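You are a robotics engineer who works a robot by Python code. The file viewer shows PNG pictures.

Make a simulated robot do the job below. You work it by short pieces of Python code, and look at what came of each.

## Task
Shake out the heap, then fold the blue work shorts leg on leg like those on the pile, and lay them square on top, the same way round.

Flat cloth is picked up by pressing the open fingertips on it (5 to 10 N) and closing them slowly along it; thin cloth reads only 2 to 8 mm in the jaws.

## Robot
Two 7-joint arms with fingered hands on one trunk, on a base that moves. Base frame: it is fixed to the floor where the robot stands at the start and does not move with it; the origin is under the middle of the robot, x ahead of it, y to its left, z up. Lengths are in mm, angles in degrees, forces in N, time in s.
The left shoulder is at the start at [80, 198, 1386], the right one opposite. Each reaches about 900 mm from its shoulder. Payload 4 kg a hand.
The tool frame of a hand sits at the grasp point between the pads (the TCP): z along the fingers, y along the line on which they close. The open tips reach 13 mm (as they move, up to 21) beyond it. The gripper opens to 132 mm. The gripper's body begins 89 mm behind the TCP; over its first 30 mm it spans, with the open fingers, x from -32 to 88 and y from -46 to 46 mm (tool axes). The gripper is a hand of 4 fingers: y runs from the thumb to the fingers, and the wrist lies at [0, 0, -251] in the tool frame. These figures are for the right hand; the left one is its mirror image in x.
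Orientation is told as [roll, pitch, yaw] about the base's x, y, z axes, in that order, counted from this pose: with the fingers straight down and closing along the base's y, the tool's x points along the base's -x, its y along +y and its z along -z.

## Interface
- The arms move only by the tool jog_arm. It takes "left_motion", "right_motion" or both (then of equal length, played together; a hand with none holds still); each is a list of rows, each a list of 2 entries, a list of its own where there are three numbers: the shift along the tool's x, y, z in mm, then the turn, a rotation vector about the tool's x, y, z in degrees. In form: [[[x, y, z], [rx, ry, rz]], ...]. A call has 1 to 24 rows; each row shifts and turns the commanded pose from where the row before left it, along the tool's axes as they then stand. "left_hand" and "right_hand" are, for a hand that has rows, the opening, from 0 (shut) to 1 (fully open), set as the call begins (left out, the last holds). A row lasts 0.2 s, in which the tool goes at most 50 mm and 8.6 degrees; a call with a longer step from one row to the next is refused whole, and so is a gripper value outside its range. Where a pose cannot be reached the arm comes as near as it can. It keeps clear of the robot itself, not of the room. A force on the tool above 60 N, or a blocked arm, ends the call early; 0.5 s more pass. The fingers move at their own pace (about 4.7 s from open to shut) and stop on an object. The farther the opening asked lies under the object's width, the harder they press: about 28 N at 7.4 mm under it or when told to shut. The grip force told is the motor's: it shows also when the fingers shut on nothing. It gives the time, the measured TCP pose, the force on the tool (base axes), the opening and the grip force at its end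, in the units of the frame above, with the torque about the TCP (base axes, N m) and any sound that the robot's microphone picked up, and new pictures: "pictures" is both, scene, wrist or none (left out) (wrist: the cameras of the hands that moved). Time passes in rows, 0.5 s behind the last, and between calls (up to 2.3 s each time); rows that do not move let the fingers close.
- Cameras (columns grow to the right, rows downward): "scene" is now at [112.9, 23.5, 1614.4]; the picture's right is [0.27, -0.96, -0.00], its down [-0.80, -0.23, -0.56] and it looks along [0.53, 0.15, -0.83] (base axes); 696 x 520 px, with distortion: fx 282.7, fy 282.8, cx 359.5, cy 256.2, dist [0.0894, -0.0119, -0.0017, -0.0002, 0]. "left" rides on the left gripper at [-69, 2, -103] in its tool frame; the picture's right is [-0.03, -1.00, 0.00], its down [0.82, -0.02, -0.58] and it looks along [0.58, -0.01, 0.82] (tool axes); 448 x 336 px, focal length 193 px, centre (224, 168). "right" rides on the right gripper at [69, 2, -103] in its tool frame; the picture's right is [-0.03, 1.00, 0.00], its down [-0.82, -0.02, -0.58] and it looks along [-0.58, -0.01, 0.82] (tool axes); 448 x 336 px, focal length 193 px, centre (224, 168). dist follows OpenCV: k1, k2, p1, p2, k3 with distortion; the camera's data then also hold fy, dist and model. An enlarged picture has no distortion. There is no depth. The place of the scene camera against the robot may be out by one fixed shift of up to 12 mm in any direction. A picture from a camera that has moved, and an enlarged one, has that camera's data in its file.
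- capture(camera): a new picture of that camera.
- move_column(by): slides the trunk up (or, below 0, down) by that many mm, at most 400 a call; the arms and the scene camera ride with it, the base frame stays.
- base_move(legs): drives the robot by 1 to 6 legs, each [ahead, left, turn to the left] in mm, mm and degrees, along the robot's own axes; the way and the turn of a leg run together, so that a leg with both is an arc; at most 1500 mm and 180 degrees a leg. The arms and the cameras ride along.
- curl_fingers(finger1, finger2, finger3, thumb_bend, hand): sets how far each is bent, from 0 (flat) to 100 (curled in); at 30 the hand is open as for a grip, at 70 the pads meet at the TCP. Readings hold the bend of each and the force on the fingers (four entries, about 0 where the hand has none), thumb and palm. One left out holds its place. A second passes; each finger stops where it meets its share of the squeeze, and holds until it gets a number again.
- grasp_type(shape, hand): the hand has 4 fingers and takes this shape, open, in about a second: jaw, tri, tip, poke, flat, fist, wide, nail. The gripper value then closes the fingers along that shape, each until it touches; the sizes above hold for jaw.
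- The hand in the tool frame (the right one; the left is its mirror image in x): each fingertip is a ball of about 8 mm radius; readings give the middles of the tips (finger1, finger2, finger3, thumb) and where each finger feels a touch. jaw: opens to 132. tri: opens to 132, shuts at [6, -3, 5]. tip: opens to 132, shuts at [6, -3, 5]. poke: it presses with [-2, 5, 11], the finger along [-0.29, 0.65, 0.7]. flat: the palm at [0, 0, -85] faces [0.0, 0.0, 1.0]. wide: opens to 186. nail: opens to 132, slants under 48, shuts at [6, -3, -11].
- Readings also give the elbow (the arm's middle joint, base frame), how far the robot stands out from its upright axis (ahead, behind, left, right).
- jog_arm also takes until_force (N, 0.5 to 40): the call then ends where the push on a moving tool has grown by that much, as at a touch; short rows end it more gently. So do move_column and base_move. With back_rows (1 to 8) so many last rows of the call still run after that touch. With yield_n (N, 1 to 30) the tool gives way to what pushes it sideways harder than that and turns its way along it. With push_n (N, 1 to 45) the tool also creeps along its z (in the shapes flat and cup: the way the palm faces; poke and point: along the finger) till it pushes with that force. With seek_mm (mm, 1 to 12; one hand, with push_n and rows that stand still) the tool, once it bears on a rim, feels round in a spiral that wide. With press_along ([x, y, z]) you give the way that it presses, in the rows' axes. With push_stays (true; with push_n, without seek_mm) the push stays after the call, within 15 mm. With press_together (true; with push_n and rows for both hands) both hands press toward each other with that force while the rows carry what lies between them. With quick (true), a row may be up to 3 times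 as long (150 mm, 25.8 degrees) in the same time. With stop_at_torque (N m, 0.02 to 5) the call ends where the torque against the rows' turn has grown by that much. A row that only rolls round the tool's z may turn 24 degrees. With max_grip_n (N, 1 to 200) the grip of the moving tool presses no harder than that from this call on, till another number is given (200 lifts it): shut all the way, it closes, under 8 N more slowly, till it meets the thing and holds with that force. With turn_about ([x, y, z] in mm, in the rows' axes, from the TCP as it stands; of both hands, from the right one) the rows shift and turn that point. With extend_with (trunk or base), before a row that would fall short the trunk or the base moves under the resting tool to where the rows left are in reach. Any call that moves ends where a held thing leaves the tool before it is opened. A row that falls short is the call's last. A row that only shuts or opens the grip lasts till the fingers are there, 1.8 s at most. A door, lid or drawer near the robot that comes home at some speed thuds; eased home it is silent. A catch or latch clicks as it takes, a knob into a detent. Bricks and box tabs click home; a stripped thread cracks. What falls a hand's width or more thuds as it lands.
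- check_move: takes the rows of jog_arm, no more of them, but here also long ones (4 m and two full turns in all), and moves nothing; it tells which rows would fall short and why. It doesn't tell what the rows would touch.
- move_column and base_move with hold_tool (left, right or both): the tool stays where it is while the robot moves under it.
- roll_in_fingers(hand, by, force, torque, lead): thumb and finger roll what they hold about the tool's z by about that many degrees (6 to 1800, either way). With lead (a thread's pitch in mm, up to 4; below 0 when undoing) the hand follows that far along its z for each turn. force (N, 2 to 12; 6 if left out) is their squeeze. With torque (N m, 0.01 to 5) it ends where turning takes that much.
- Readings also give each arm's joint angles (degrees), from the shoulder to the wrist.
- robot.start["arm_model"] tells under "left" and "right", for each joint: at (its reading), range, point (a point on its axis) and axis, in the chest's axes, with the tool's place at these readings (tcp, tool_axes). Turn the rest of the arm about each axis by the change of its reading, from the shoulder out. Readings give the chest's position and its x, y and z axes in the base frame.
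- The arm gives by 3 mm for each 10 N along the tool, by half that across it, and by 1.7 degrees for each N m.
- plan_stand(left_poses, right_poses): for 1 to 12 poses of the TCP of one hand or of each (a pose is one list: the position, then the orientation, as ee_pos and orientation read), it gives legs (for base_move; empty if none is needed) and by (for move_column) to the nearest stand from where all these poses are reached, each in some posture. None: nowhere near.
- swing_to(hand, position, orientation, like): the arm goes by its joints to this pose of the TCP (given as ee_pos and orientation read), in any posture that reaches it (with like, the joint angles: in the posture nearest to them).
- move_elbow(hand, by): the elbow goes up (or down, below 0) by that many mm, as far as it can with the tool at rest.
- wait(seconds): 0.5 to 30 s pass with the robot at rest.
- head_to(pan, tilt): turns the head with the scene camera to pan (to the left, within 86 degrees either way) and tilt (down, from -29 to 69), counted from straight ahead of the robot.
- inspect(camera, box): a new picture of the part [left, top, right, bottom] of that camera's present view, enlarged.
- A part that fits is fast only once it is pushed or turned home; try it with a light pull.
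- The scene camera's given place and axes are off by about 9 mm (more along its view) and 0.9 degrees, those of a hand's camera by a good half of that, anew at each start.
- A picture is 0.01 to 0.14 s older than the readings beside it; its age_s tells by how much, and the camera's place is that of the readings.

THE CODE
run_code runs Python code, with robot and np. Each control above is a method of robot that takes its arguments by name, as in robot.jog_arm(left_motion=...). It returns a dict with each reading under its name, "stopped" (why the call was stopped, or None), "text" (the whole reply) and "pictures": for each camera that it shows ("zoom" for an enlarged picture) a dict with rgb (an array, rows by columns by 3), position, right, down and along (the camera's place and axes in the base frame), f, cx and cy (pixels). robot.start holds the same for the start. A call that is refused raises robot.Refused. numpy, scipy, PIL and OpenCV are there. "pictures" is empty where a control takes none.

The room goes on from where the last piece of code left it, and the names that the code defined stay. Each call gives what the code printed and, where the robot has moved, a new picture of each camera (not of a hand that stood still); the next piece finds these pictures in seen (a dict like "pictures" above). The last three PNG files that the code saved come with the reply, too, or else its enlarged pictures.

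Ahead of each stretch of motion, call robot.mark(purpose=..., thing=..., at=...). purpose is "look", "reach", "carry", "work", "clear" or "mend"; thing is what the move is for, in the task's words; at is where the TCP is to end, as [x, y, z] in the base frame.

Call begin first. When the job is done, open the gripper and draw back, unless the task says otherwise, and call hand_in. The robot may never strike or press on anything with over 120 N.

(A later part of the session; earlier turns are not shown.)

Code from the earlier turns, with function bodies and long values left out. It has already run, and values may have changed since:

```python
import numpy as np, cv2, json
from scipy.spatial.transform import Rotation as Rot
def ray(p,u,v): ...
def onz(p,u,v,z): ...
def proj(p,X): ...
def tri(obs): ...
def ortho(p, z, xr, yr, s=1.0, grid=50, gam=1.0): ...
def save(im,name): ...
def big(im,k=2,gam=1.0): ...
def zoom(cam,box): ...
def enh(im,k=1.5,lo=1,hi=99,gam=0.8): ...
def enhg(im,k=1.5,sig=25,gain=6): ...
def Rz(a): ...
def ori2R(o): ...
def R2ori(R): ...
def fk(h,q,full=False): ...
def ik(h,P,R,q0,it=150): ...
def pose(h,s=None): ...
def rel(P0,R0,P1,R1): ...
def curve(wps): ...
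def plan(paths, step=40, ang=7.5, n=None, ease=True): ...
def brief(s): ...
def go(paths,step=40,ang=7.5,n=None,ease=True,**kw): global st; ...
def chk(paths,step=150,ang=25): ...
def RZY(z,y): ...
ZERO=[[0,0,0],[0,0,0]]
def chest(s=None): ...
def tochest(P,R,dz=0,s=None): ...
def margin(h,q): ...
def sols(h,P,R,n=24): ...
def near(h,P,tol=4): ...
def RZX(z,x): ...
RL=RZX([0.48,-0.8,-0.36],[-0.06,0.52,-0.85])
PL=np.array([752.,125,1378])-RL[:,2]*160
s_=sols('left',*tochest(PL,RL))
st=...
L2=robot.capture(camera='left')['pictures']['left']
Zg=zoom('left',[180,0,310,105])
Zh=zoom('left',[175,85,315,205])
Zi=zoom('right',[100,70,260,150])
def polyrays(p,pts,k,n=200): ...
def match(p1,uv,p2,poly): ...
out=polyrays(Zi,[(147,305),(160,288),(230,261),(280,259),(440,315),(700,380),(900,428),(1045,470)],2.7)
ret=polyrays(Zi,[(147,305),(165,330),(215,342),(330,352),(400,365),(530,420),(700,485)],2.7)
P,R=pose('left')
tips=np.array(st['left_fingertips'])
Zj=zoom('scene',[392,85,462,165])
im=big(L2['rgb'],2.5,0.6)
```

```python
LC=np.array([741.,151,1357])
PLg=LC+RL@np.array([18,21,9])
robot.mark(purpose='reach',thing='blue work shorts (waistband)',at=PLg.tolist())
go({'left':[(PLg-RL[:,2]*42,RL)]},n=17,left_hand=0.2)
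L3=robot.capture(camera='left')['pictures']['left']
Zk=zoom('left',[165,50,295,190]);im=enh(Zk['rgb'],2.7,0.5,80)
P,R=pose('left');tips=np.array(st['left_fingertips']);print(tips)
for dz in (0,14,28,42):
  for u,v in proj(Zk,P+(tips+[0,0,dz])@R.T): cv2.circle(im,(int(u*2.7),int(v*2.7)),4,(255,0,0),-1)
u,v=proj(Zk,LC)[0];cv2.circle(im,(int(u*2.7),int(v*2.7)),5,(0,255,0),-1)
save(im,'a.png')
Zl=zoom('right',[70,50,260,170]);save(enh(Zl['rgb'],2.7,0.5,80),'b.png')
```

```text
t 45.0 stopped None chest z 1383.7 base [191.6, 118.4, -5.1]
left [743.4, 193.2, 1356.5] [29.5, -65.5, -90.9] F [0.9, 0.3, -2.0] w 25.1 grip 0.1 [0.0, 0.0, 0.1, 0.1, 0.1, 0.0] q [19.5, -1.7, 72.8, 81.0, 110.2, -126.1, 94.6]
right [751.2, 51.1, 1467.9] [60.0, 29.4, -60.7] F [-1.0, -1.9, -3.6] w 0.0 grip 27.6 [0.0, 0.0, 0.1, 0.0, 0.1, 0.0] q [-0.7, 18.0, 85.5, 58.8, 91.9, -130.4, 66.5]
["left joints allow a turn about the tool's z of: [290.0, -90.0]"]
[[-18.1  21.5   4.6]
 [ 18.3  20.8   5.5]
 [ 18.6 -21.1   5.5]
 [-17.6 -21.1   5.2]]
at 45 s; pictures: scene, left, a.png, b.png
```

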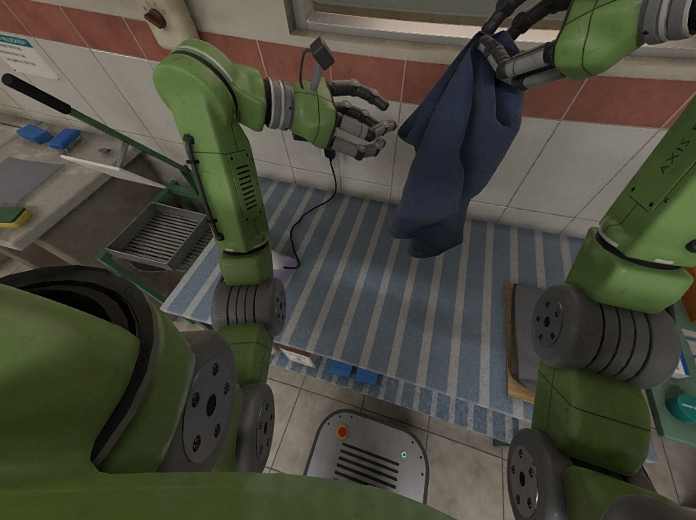

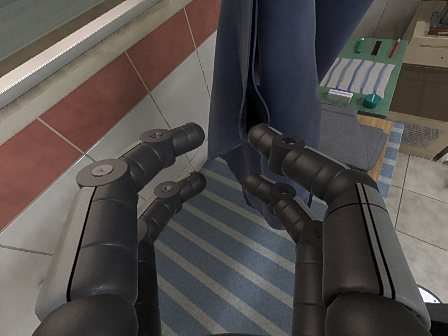

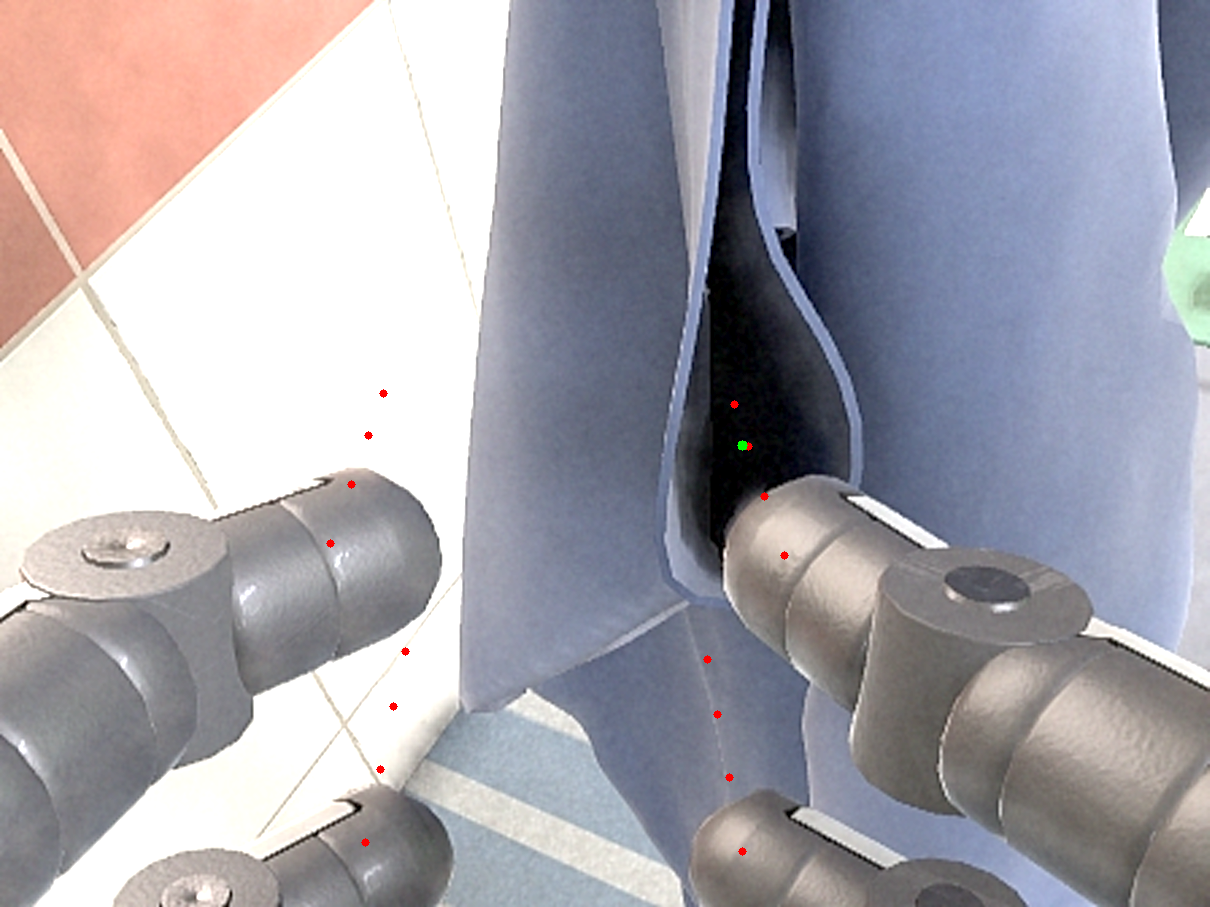

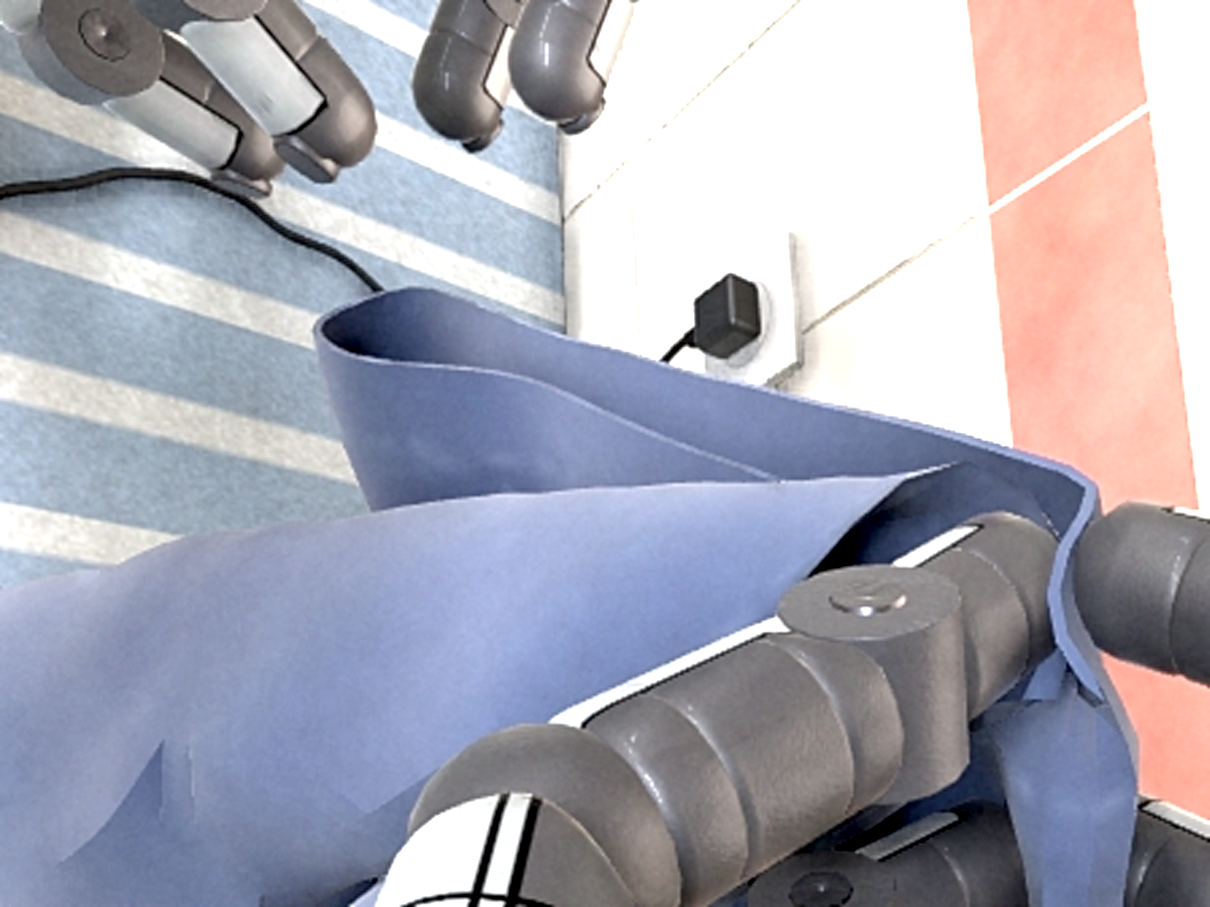

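```python
print(tri([(Zh,533/2.7,290/2.7),(Zk,857/2.7,430/2.7)]),tri([(Zh,408/2.7,355/2.7),(Zk,665/2.7,565/2.7)]),tri([(Zh,480/2.7,140/2.7),(Zk,785/2.7,232/2.7)]))
go({'left':[(PLg+RL[:,2]*3+RL[:,1]*1,RL)]},step=13)
Zk2=zoom('left',[165,50,295,190]);save(enh(Zk2['rgb'],2.7,0.5,80),'a.png')
Zl=zoom('right',[70,50,260,170]);save(enh(Zl['rgb'],2.7,0.5,80),'b.png')
```

```text
(array([ 731.37609373,  140.24025934, 1350.58858526]), [1.1173625000285277, 1.117362500028701]) (array([ 746.70967108,  161.59513841, 1347.93293479]), [0.9185611212738388, 0.9185611212737852]) (array([ 746.53138477,  124.24104566, 1365.61792819]), [0.8267832978214371, 0.826783297821261])
t 46.5 stopped None chest z 1383.7 base [191.6, 118.4, -5.1]
left [766.0, 158.6, 1340.8] [29.6, -65.5, -90.9] F [2.5, 0.8, -2.0] w 25.4 grip 0.0 [0.0, 0.1, 0.0, 0.0, 0.0, 0.0] q [13.2, 0.0, 68.6, 80.9, 100.9, -119.9, 90.0]
right [751.2, 50.9, 1467.9] [60.0, 29.4, -60.7] F [-1.1, -2.0, -3.7] w 0.0 grip 27.5 [0.1, 0.0, 0.0, 0.0, 0.1, 0.0] q [-0.7, 18.0, 85.6, 58.8, 91.9, -130.4, 66.5]
["left joints allow a turn about the tool's z of: [280.0, -90.0]"]
at 46 s; pictures: scene, left, a.png, b.png
```

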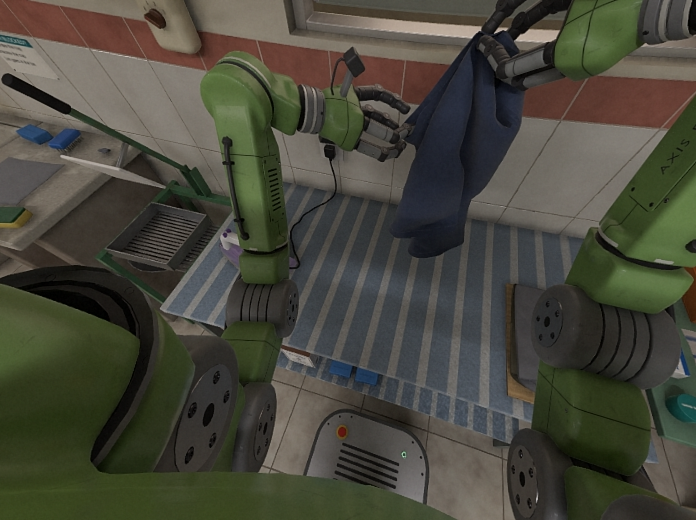

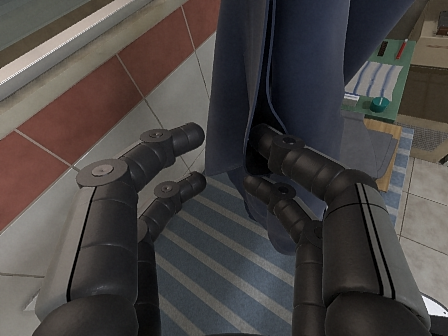

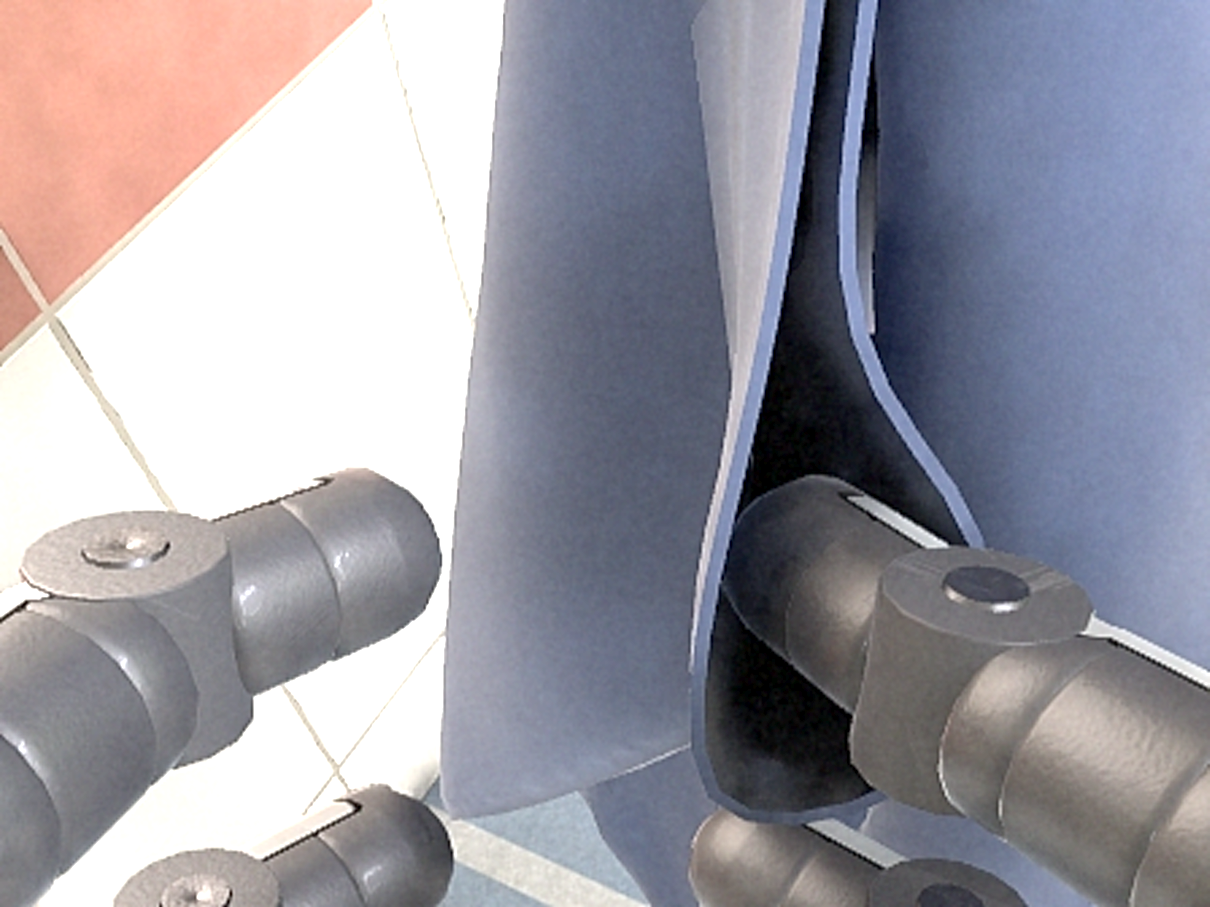

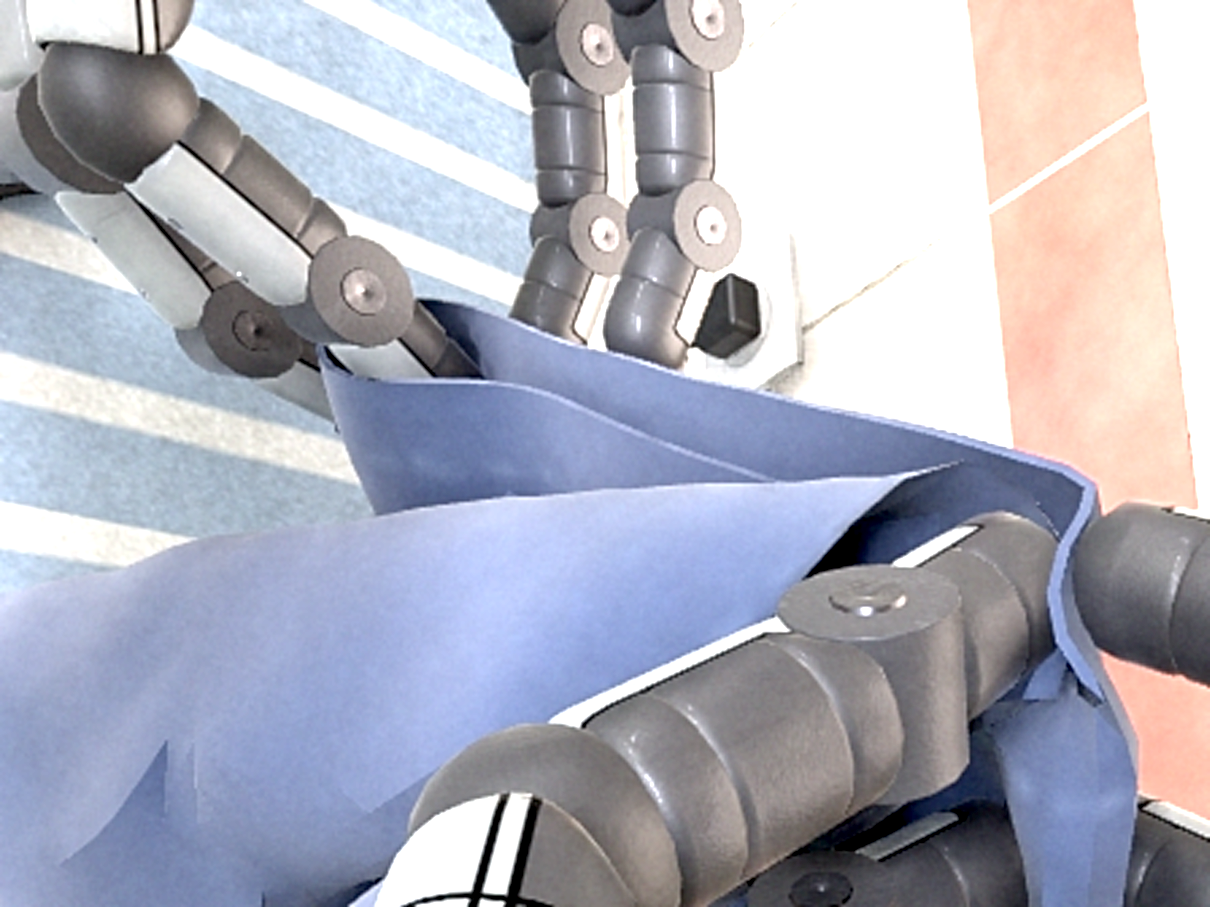

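```python
st=robot.jog_arm(left_motion=[[[0,0,4],[0,0,0]],ZERO],left_hand=0.0);
st=robot.jog_arm(left_motion=[ZERO],left_hand=0.0);brief(st);print(st['left_fingertips'])
Zk2=zoom('left',[165,50,295,190]);save(enh(Zk2['rgb'],2.7,0.5,80),'a.png')
PLn,RLn=pose('left');PRn,RRn=pose('right')
RL2=RLn@Rot.from_euler('y',12,degrees=True).as_matrix()
pp={'left':[(np.array([775.,150,1415]),RL2)],'right':[(np.array([755.,20,1370]),RRn)]}
chk(pp)
```

```text
t 48.1 stopped None chest z 1380.8 base [191.6, 118.4, -5.1]
left [768.2, 154.8, 1339.1] [29.5, -65.6, -90.9] F [2.6, -0.7, -0.8] w 0.0 grip 27.4 [0.0, 0.0, 0.0, 0.0, 0.0, 0.0] q [12.5, 1.2, 67.3, 81.4, 100.3, -119.8, 90.5]
right [751.0, 50.9, 1467.8] [60.0, 29.4, -60.7] F [-0.9, -2.1, -3.9] w 0.0 grip 28.1 [0.0, 0.0, 0.0, 0.0, 0.0, 0.0] q [-0.7, 18.2, 86.5, 57.6, 91.8, -130.2, 66.2]
["left joints allow a turn about the tool's z of: [280.0, -90.0]"]
[[-19.1, 7.1, 7.7], [17.9, 5.0, 5.8], [17.8, -5.0, 5.9], [-17.2, -8.3, 7.2]]
every row is in reach
left fingertips at the last pose, as now bent (base frame): [[786.0, 138.0, 1427.0], [779.0, 158.0, 1398.0], [771.0, 154.0, 1396.0], [772.0, 133.0, 1425.0]]
right fingertips at the last pose, as now bent (base frame): [[755.0, 35.0, 1385.0], [771.0, 9.0, 1366.0], [761.0, 10.0, 1354.0], [748.0, 36.0, 1373.0]]
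at 49 s; pictures: scene, left, a.png
```

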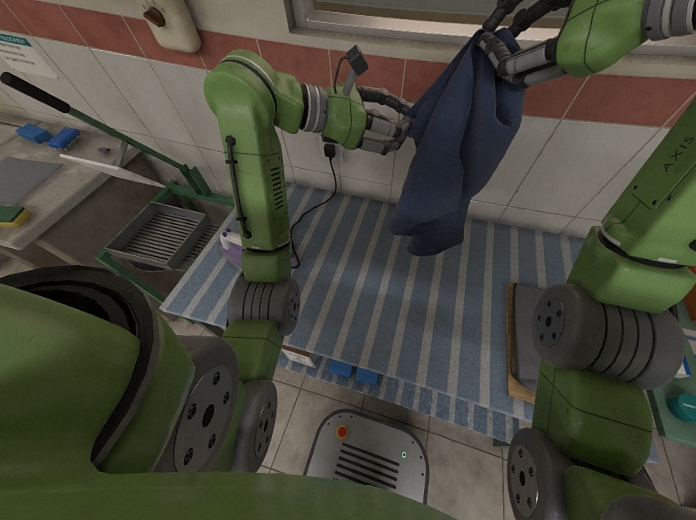

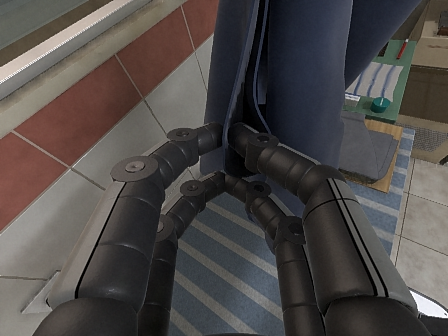

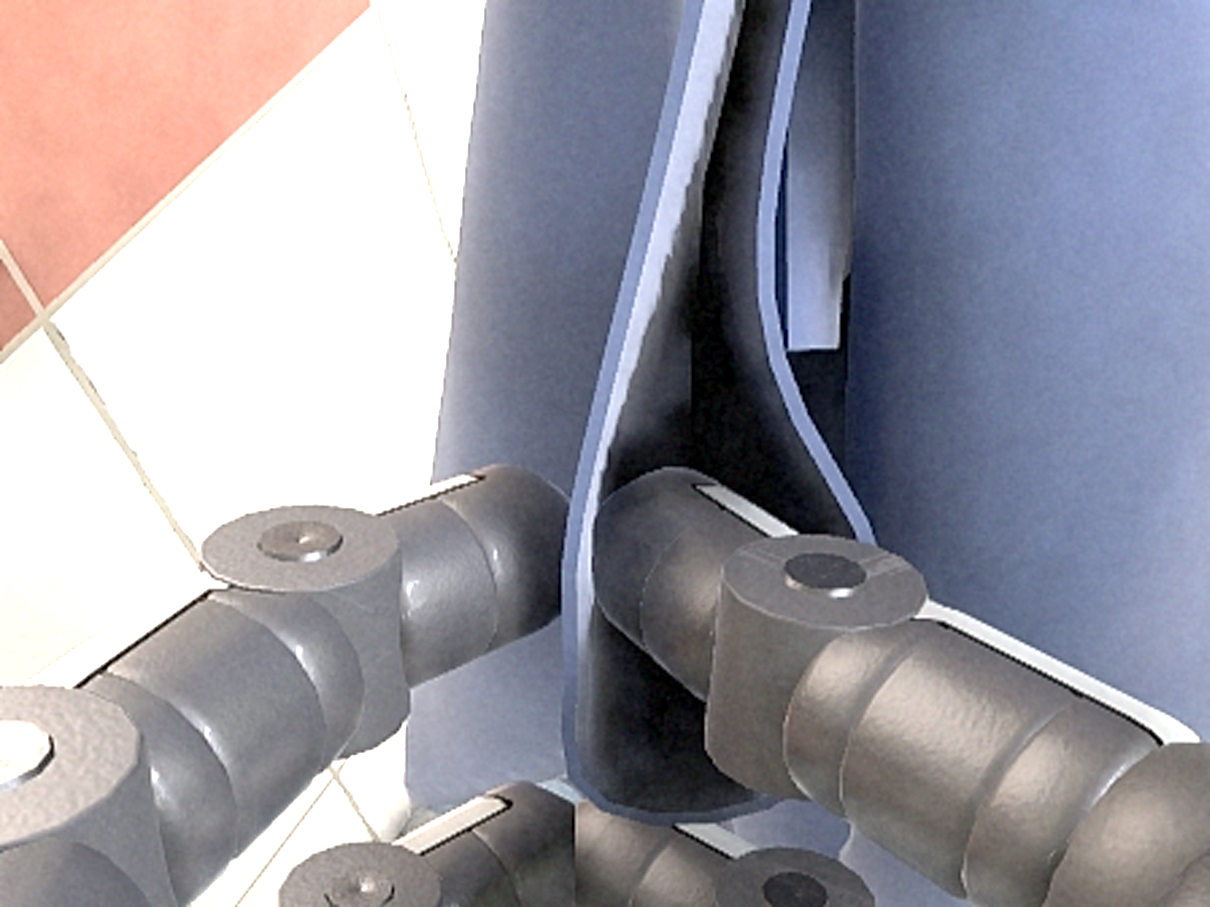

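```python
robot.mark(purpose='work',thing='blue work shorts (shake out)',at=[775,150,1415])
go(pp,step=25)
st=robot.jog_arm(right_motion=[ZERO],right_hand=0.4);brief(st)
robot.mark(purpose='clear',thing='blue work shorts',at=[660,-110,1400])
go({'right':[(np.array([665.,-105,1400]),RRn)]},step=30)
```

```text
t 50.5 stopped None chest z 1380.8 base [191.6, 118.4, -5.1]
left [774.8, 150.2, 1414.9] [20.2, -54.7, -80.3] F [1.2, -1.3, -4.3] w 0.0 grip 28.0 [0.0, 0.1, 0.0, 0.0, 0.0, 0.0] q [7.5, 18.6, 80.6, 58.3, 104.0, -140.8, 110.5]
right [754.6, 19.9, 1370.8] [60.1, 29.4, -60.7] F [-0.9, -1.0, -1.3] w 0.0 grip 28.6 [0.1, 0.0, 0.1, 0.0, 0.1, 0.0] q [4.5, 0.5, 81.1, 72.0, 90.4, -122.7, 53.8]
["left joints allow a turn about the tool's z of: [310.0, -70.0]", "right joints allow a turn about the tool's z of: [120.0, -250.0]"]
t 52.5 stopped None chest z 1380.8 base [191.6, 118.4, -5.1]
left [774.9, 150.4, 1414.7] [20.3, -54.7, -80.3] F [1.1, -0.7, -4.4] w 0.0 grip 27.6 [0.0, 0.0, 0.1, 0.0, 0.1, 0.1] q [7.6, 18.6, 80.6, 58.3, 104.0, -140.8, 110.4]
right [753.7, 19.7, 1370.4] [60.1, 29.5, -60.7] F [-0.7, -1.5, -0.7] w 52.7 grip 0.1 [0.0, 0.0, 0.0, 0.0, 0.0, 0.0] q [4.5, 0.1, 81.2, 72.2, 90.5, -122.6, 53.9]
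["right joints allow a turn about the tool's z of: [120.0, -250.0]"]
t 55.0 stopped None chest z 1380.8 base [191.6, 118.4, -5.1]
left [774.8, 149.8, 1414.7] [20.3, -54.7, -80.3] F [1.0, 1.2, -4.9] w 0.0 grip 27.4 [0.0, 0.1, 0.1, 0.0, 0.1, 0.0] q [7.6, 18.7, 80.5, 58.3, 104.0, -140.8, 110.4]
right [664.5, -104.8, 1400.4] [60.1, 29.4, -60.7] F [0.8, -2.0, -1.5] w 52.7 grip 0.1 [0.0, 0.0, 0.0, 0.0, 0.1, 0.0] q [31.1, -7.5, 96.5, 66.6, 126.2, -141.6, 62.4]
["right joints allow a turn about the tool's z of: [110.0, -270.0]"]
at 55 s; pictures: scene, right, left
```

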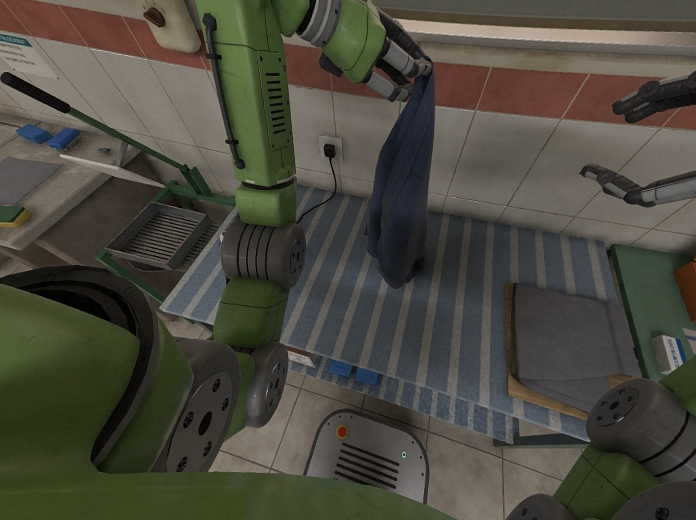

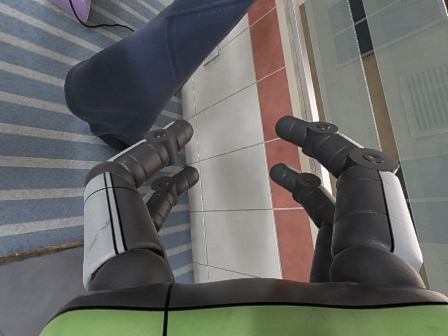

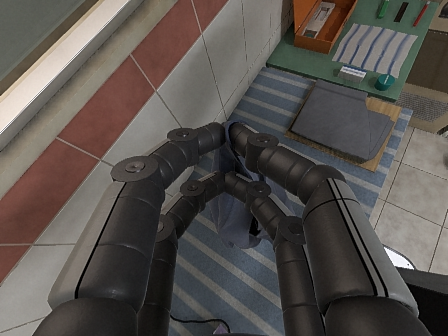

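```python
S4=robot.capture(camera='scene')['pictures']['scene'];R5=robot.capture(camera='right')['pictures']['right'];L4=robot.capture(camera='left')['pictures']['left']
Zpile=zoom('scene',[490,265,665,445])
ZpileL=zoom('left',[275,70,410,180])
Za=zoom('scene',[345,55,465,190]);save(enh(Za['rgb'],1.7,0.5,60),'a.png')
Zb=zoom('scene',[340,165,460,295]);save(enh(Zb['rgb'],1.7,0.5,60),'b.png')
Zc=zoom('right',[55,0,265,160]);save(enh(Zc['rgb'],2.8,0.5,70),'c.png')
```

```text
at 57 s; pictures: a.png, b.png, c.png
```

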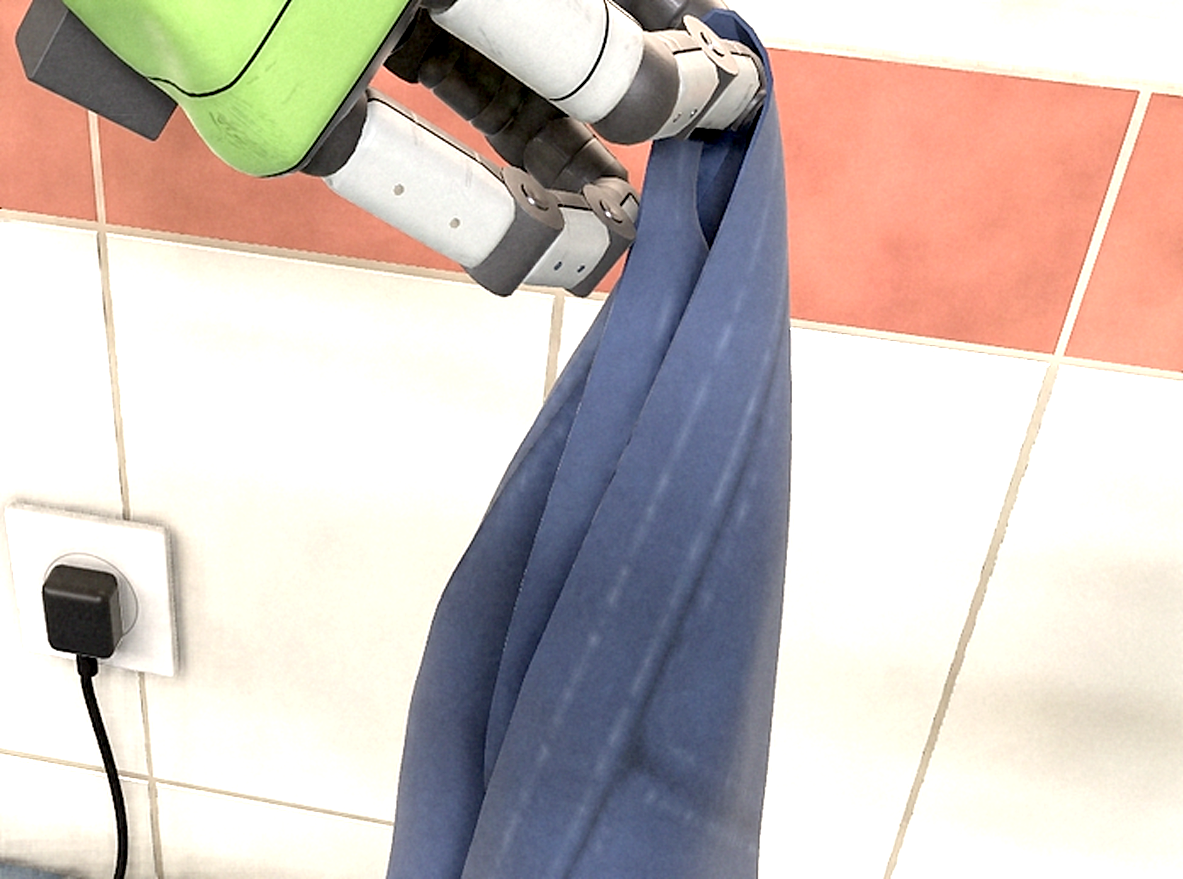

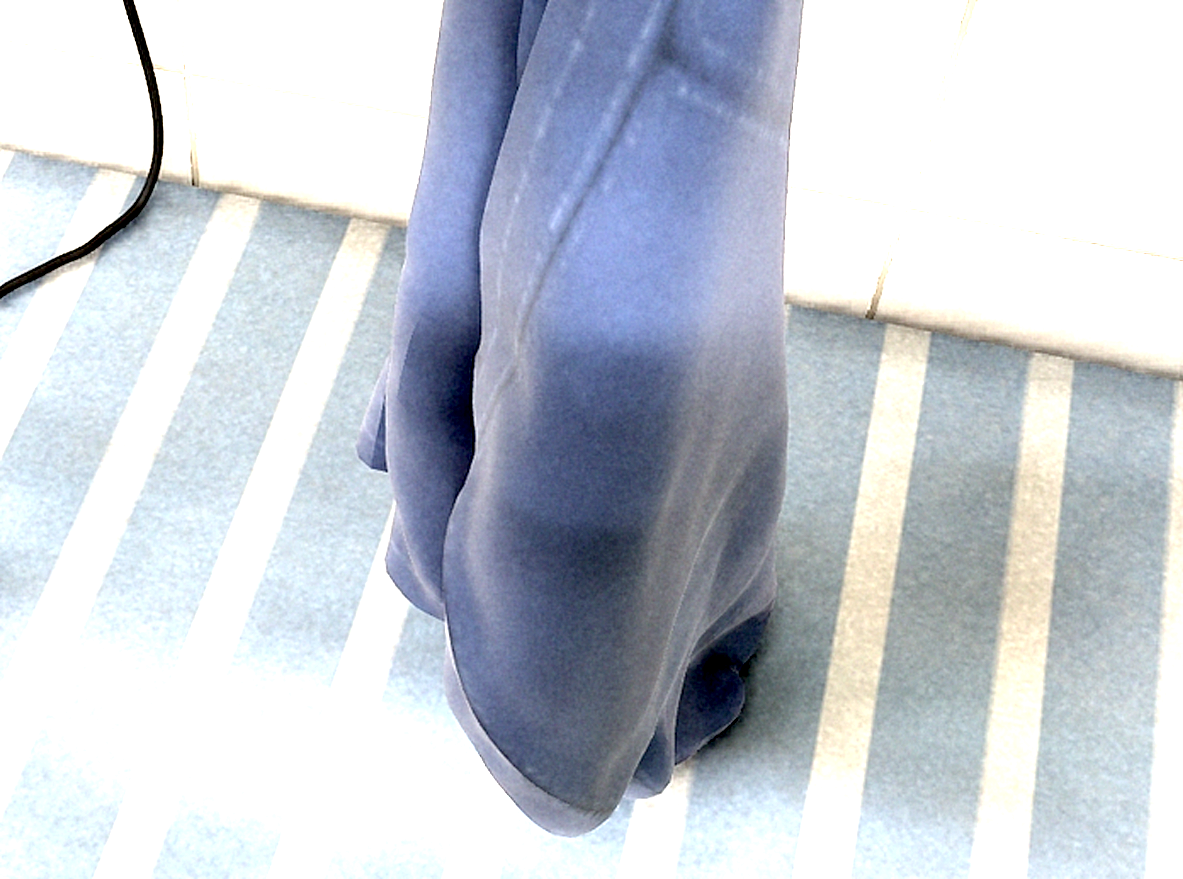

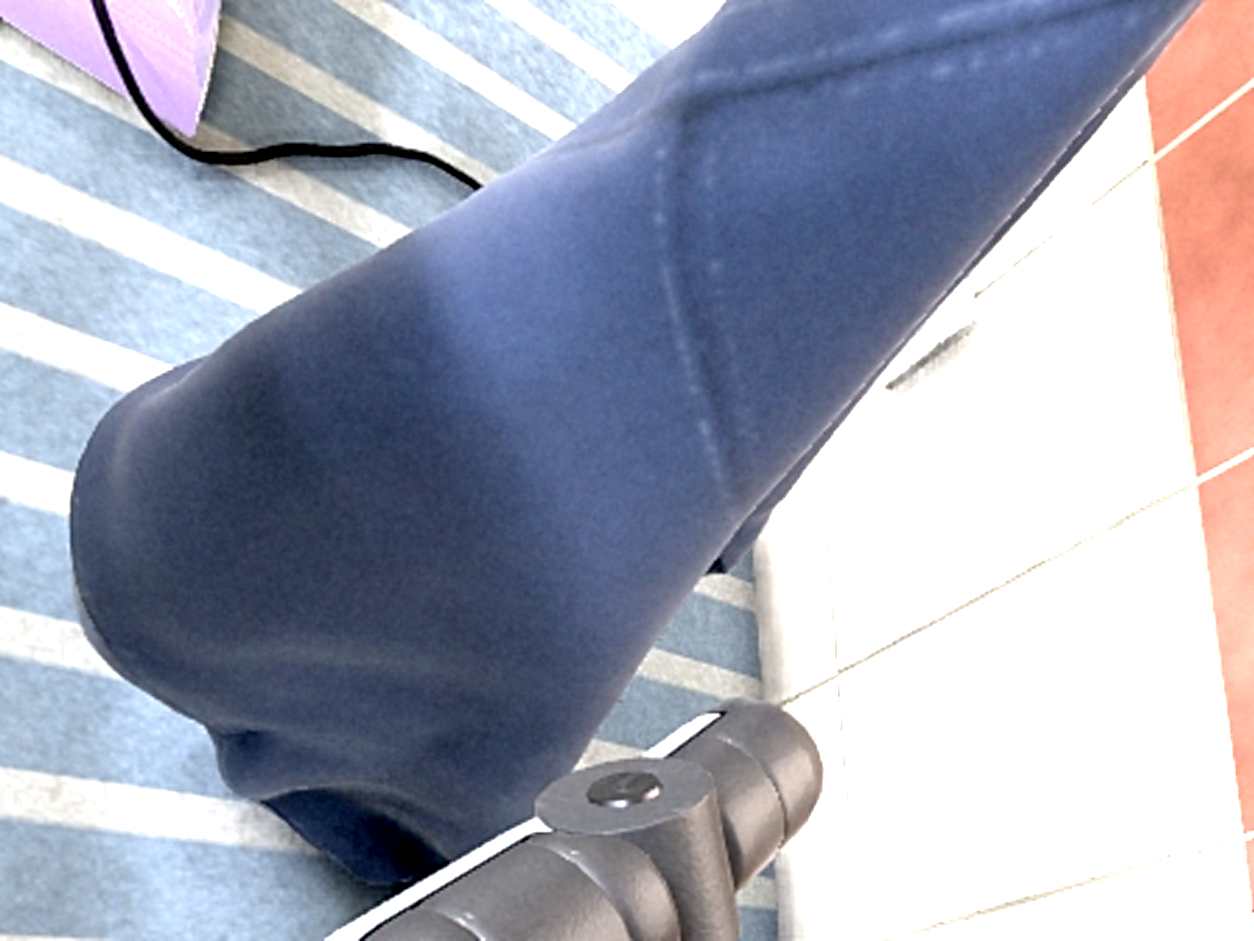

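```python
print('T',tri([(Za,640/1.7,765/1.7),(Zc,683/2.8,103/2.8)]), pose('left')[0]+pose('left')[1]@[-18,0,7])
Zd=zoom('scene',[355,195,440,295]);save(enh(Zd['rgb'],1.7,0.5,55),'a.png');save(enhg(Zd['rgb'],1.7,10,7),'b.png')
Ze=zoom('left',[195,140,285,255]);save(enh(Ze['rgb'],2.8,0.5,80),'c.png')
```

```text
T (array([ 725.46922899,  119.48768109, 1277.47102462]), [9.769561045295223, 9.769561045295092]) [ 779.84914857  134.67492973 1425.59671272]
at 57 s; pictures: a.png, b.png, c.png
```

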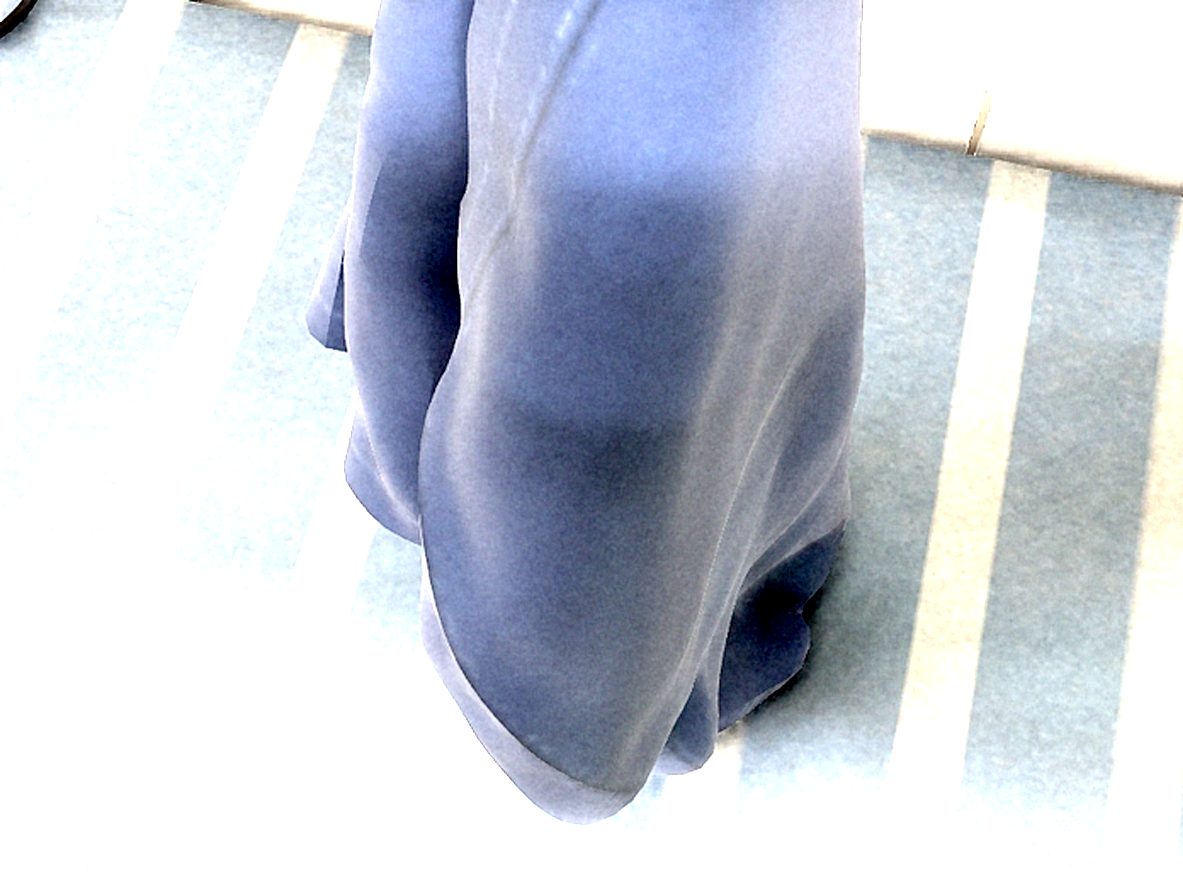

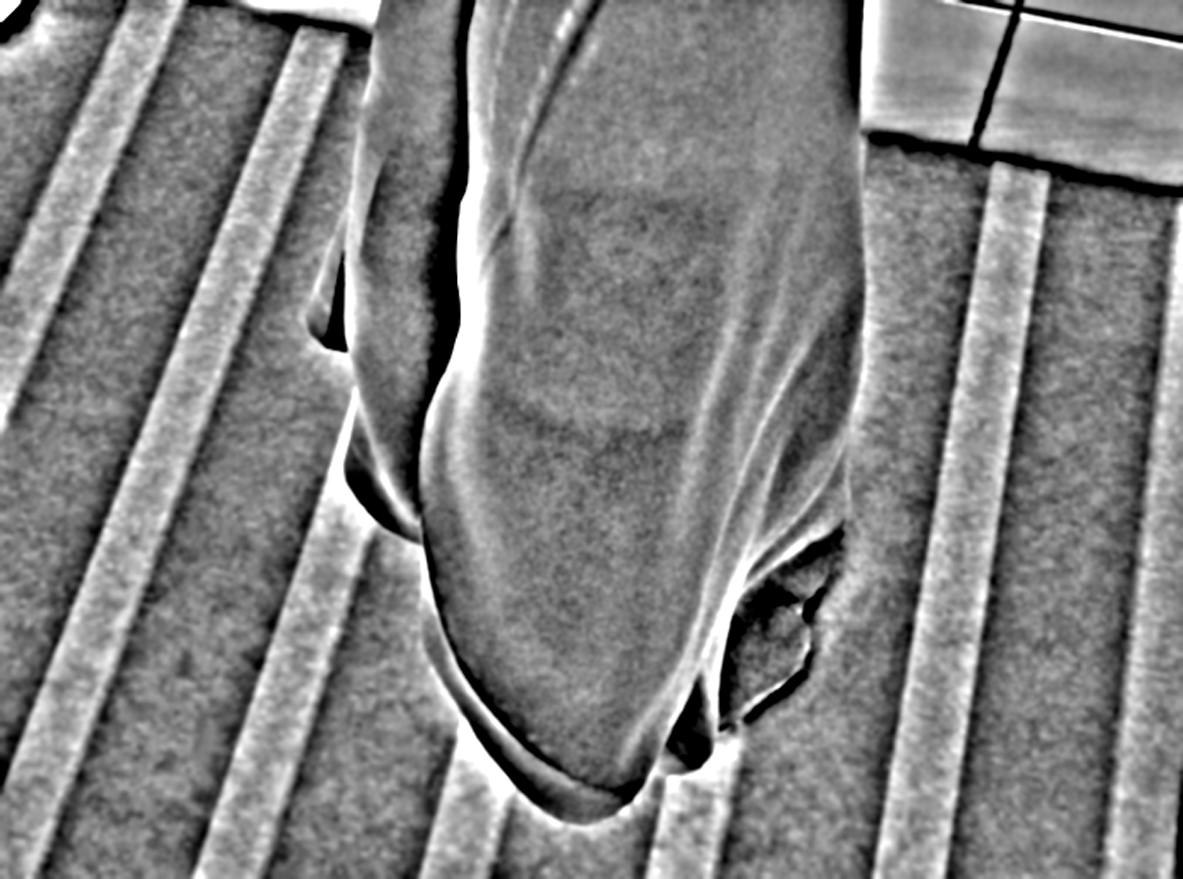

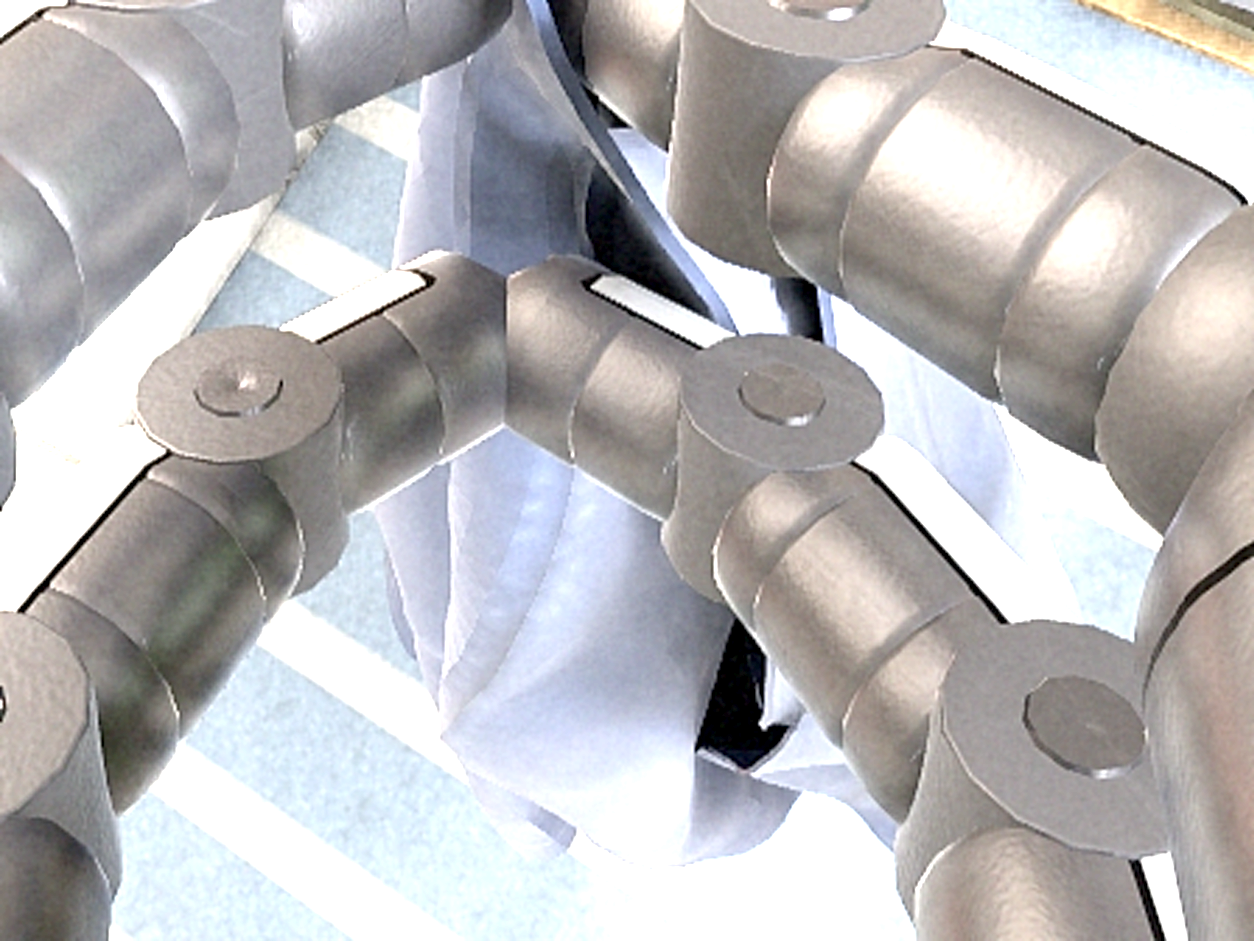

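```python
save(enh(Zpile['rgb'],1.7,0.5,99.5),'a.png');save(enh(ZpileL['rgb'],2.8,0.5,99.5),'b.png')
Zt=zoom('scene',[570,75,696,215]);im=enh(Zt['rgb'],1.7,0.5,99)
P,R=pose('right');tipsR=P+np.array(st['right_fingertips'])@R.T
for u,v in proj(Zt,tipsR): cv2.circle(im,(int(u*1.7),int(v*1.7)),4,(255,0,0),-1)
save(im,'c.png');print(proj(Zt,tipsR)*1.7)
```

```text
[[601.22981873 133.26359565]
 [676.24293813 192.85184258]
 [493.9314666  576.4160923 ]
 [419.91943455 531.98627029]]
at 57 s; pictures: a.png, b.png, c.png
```

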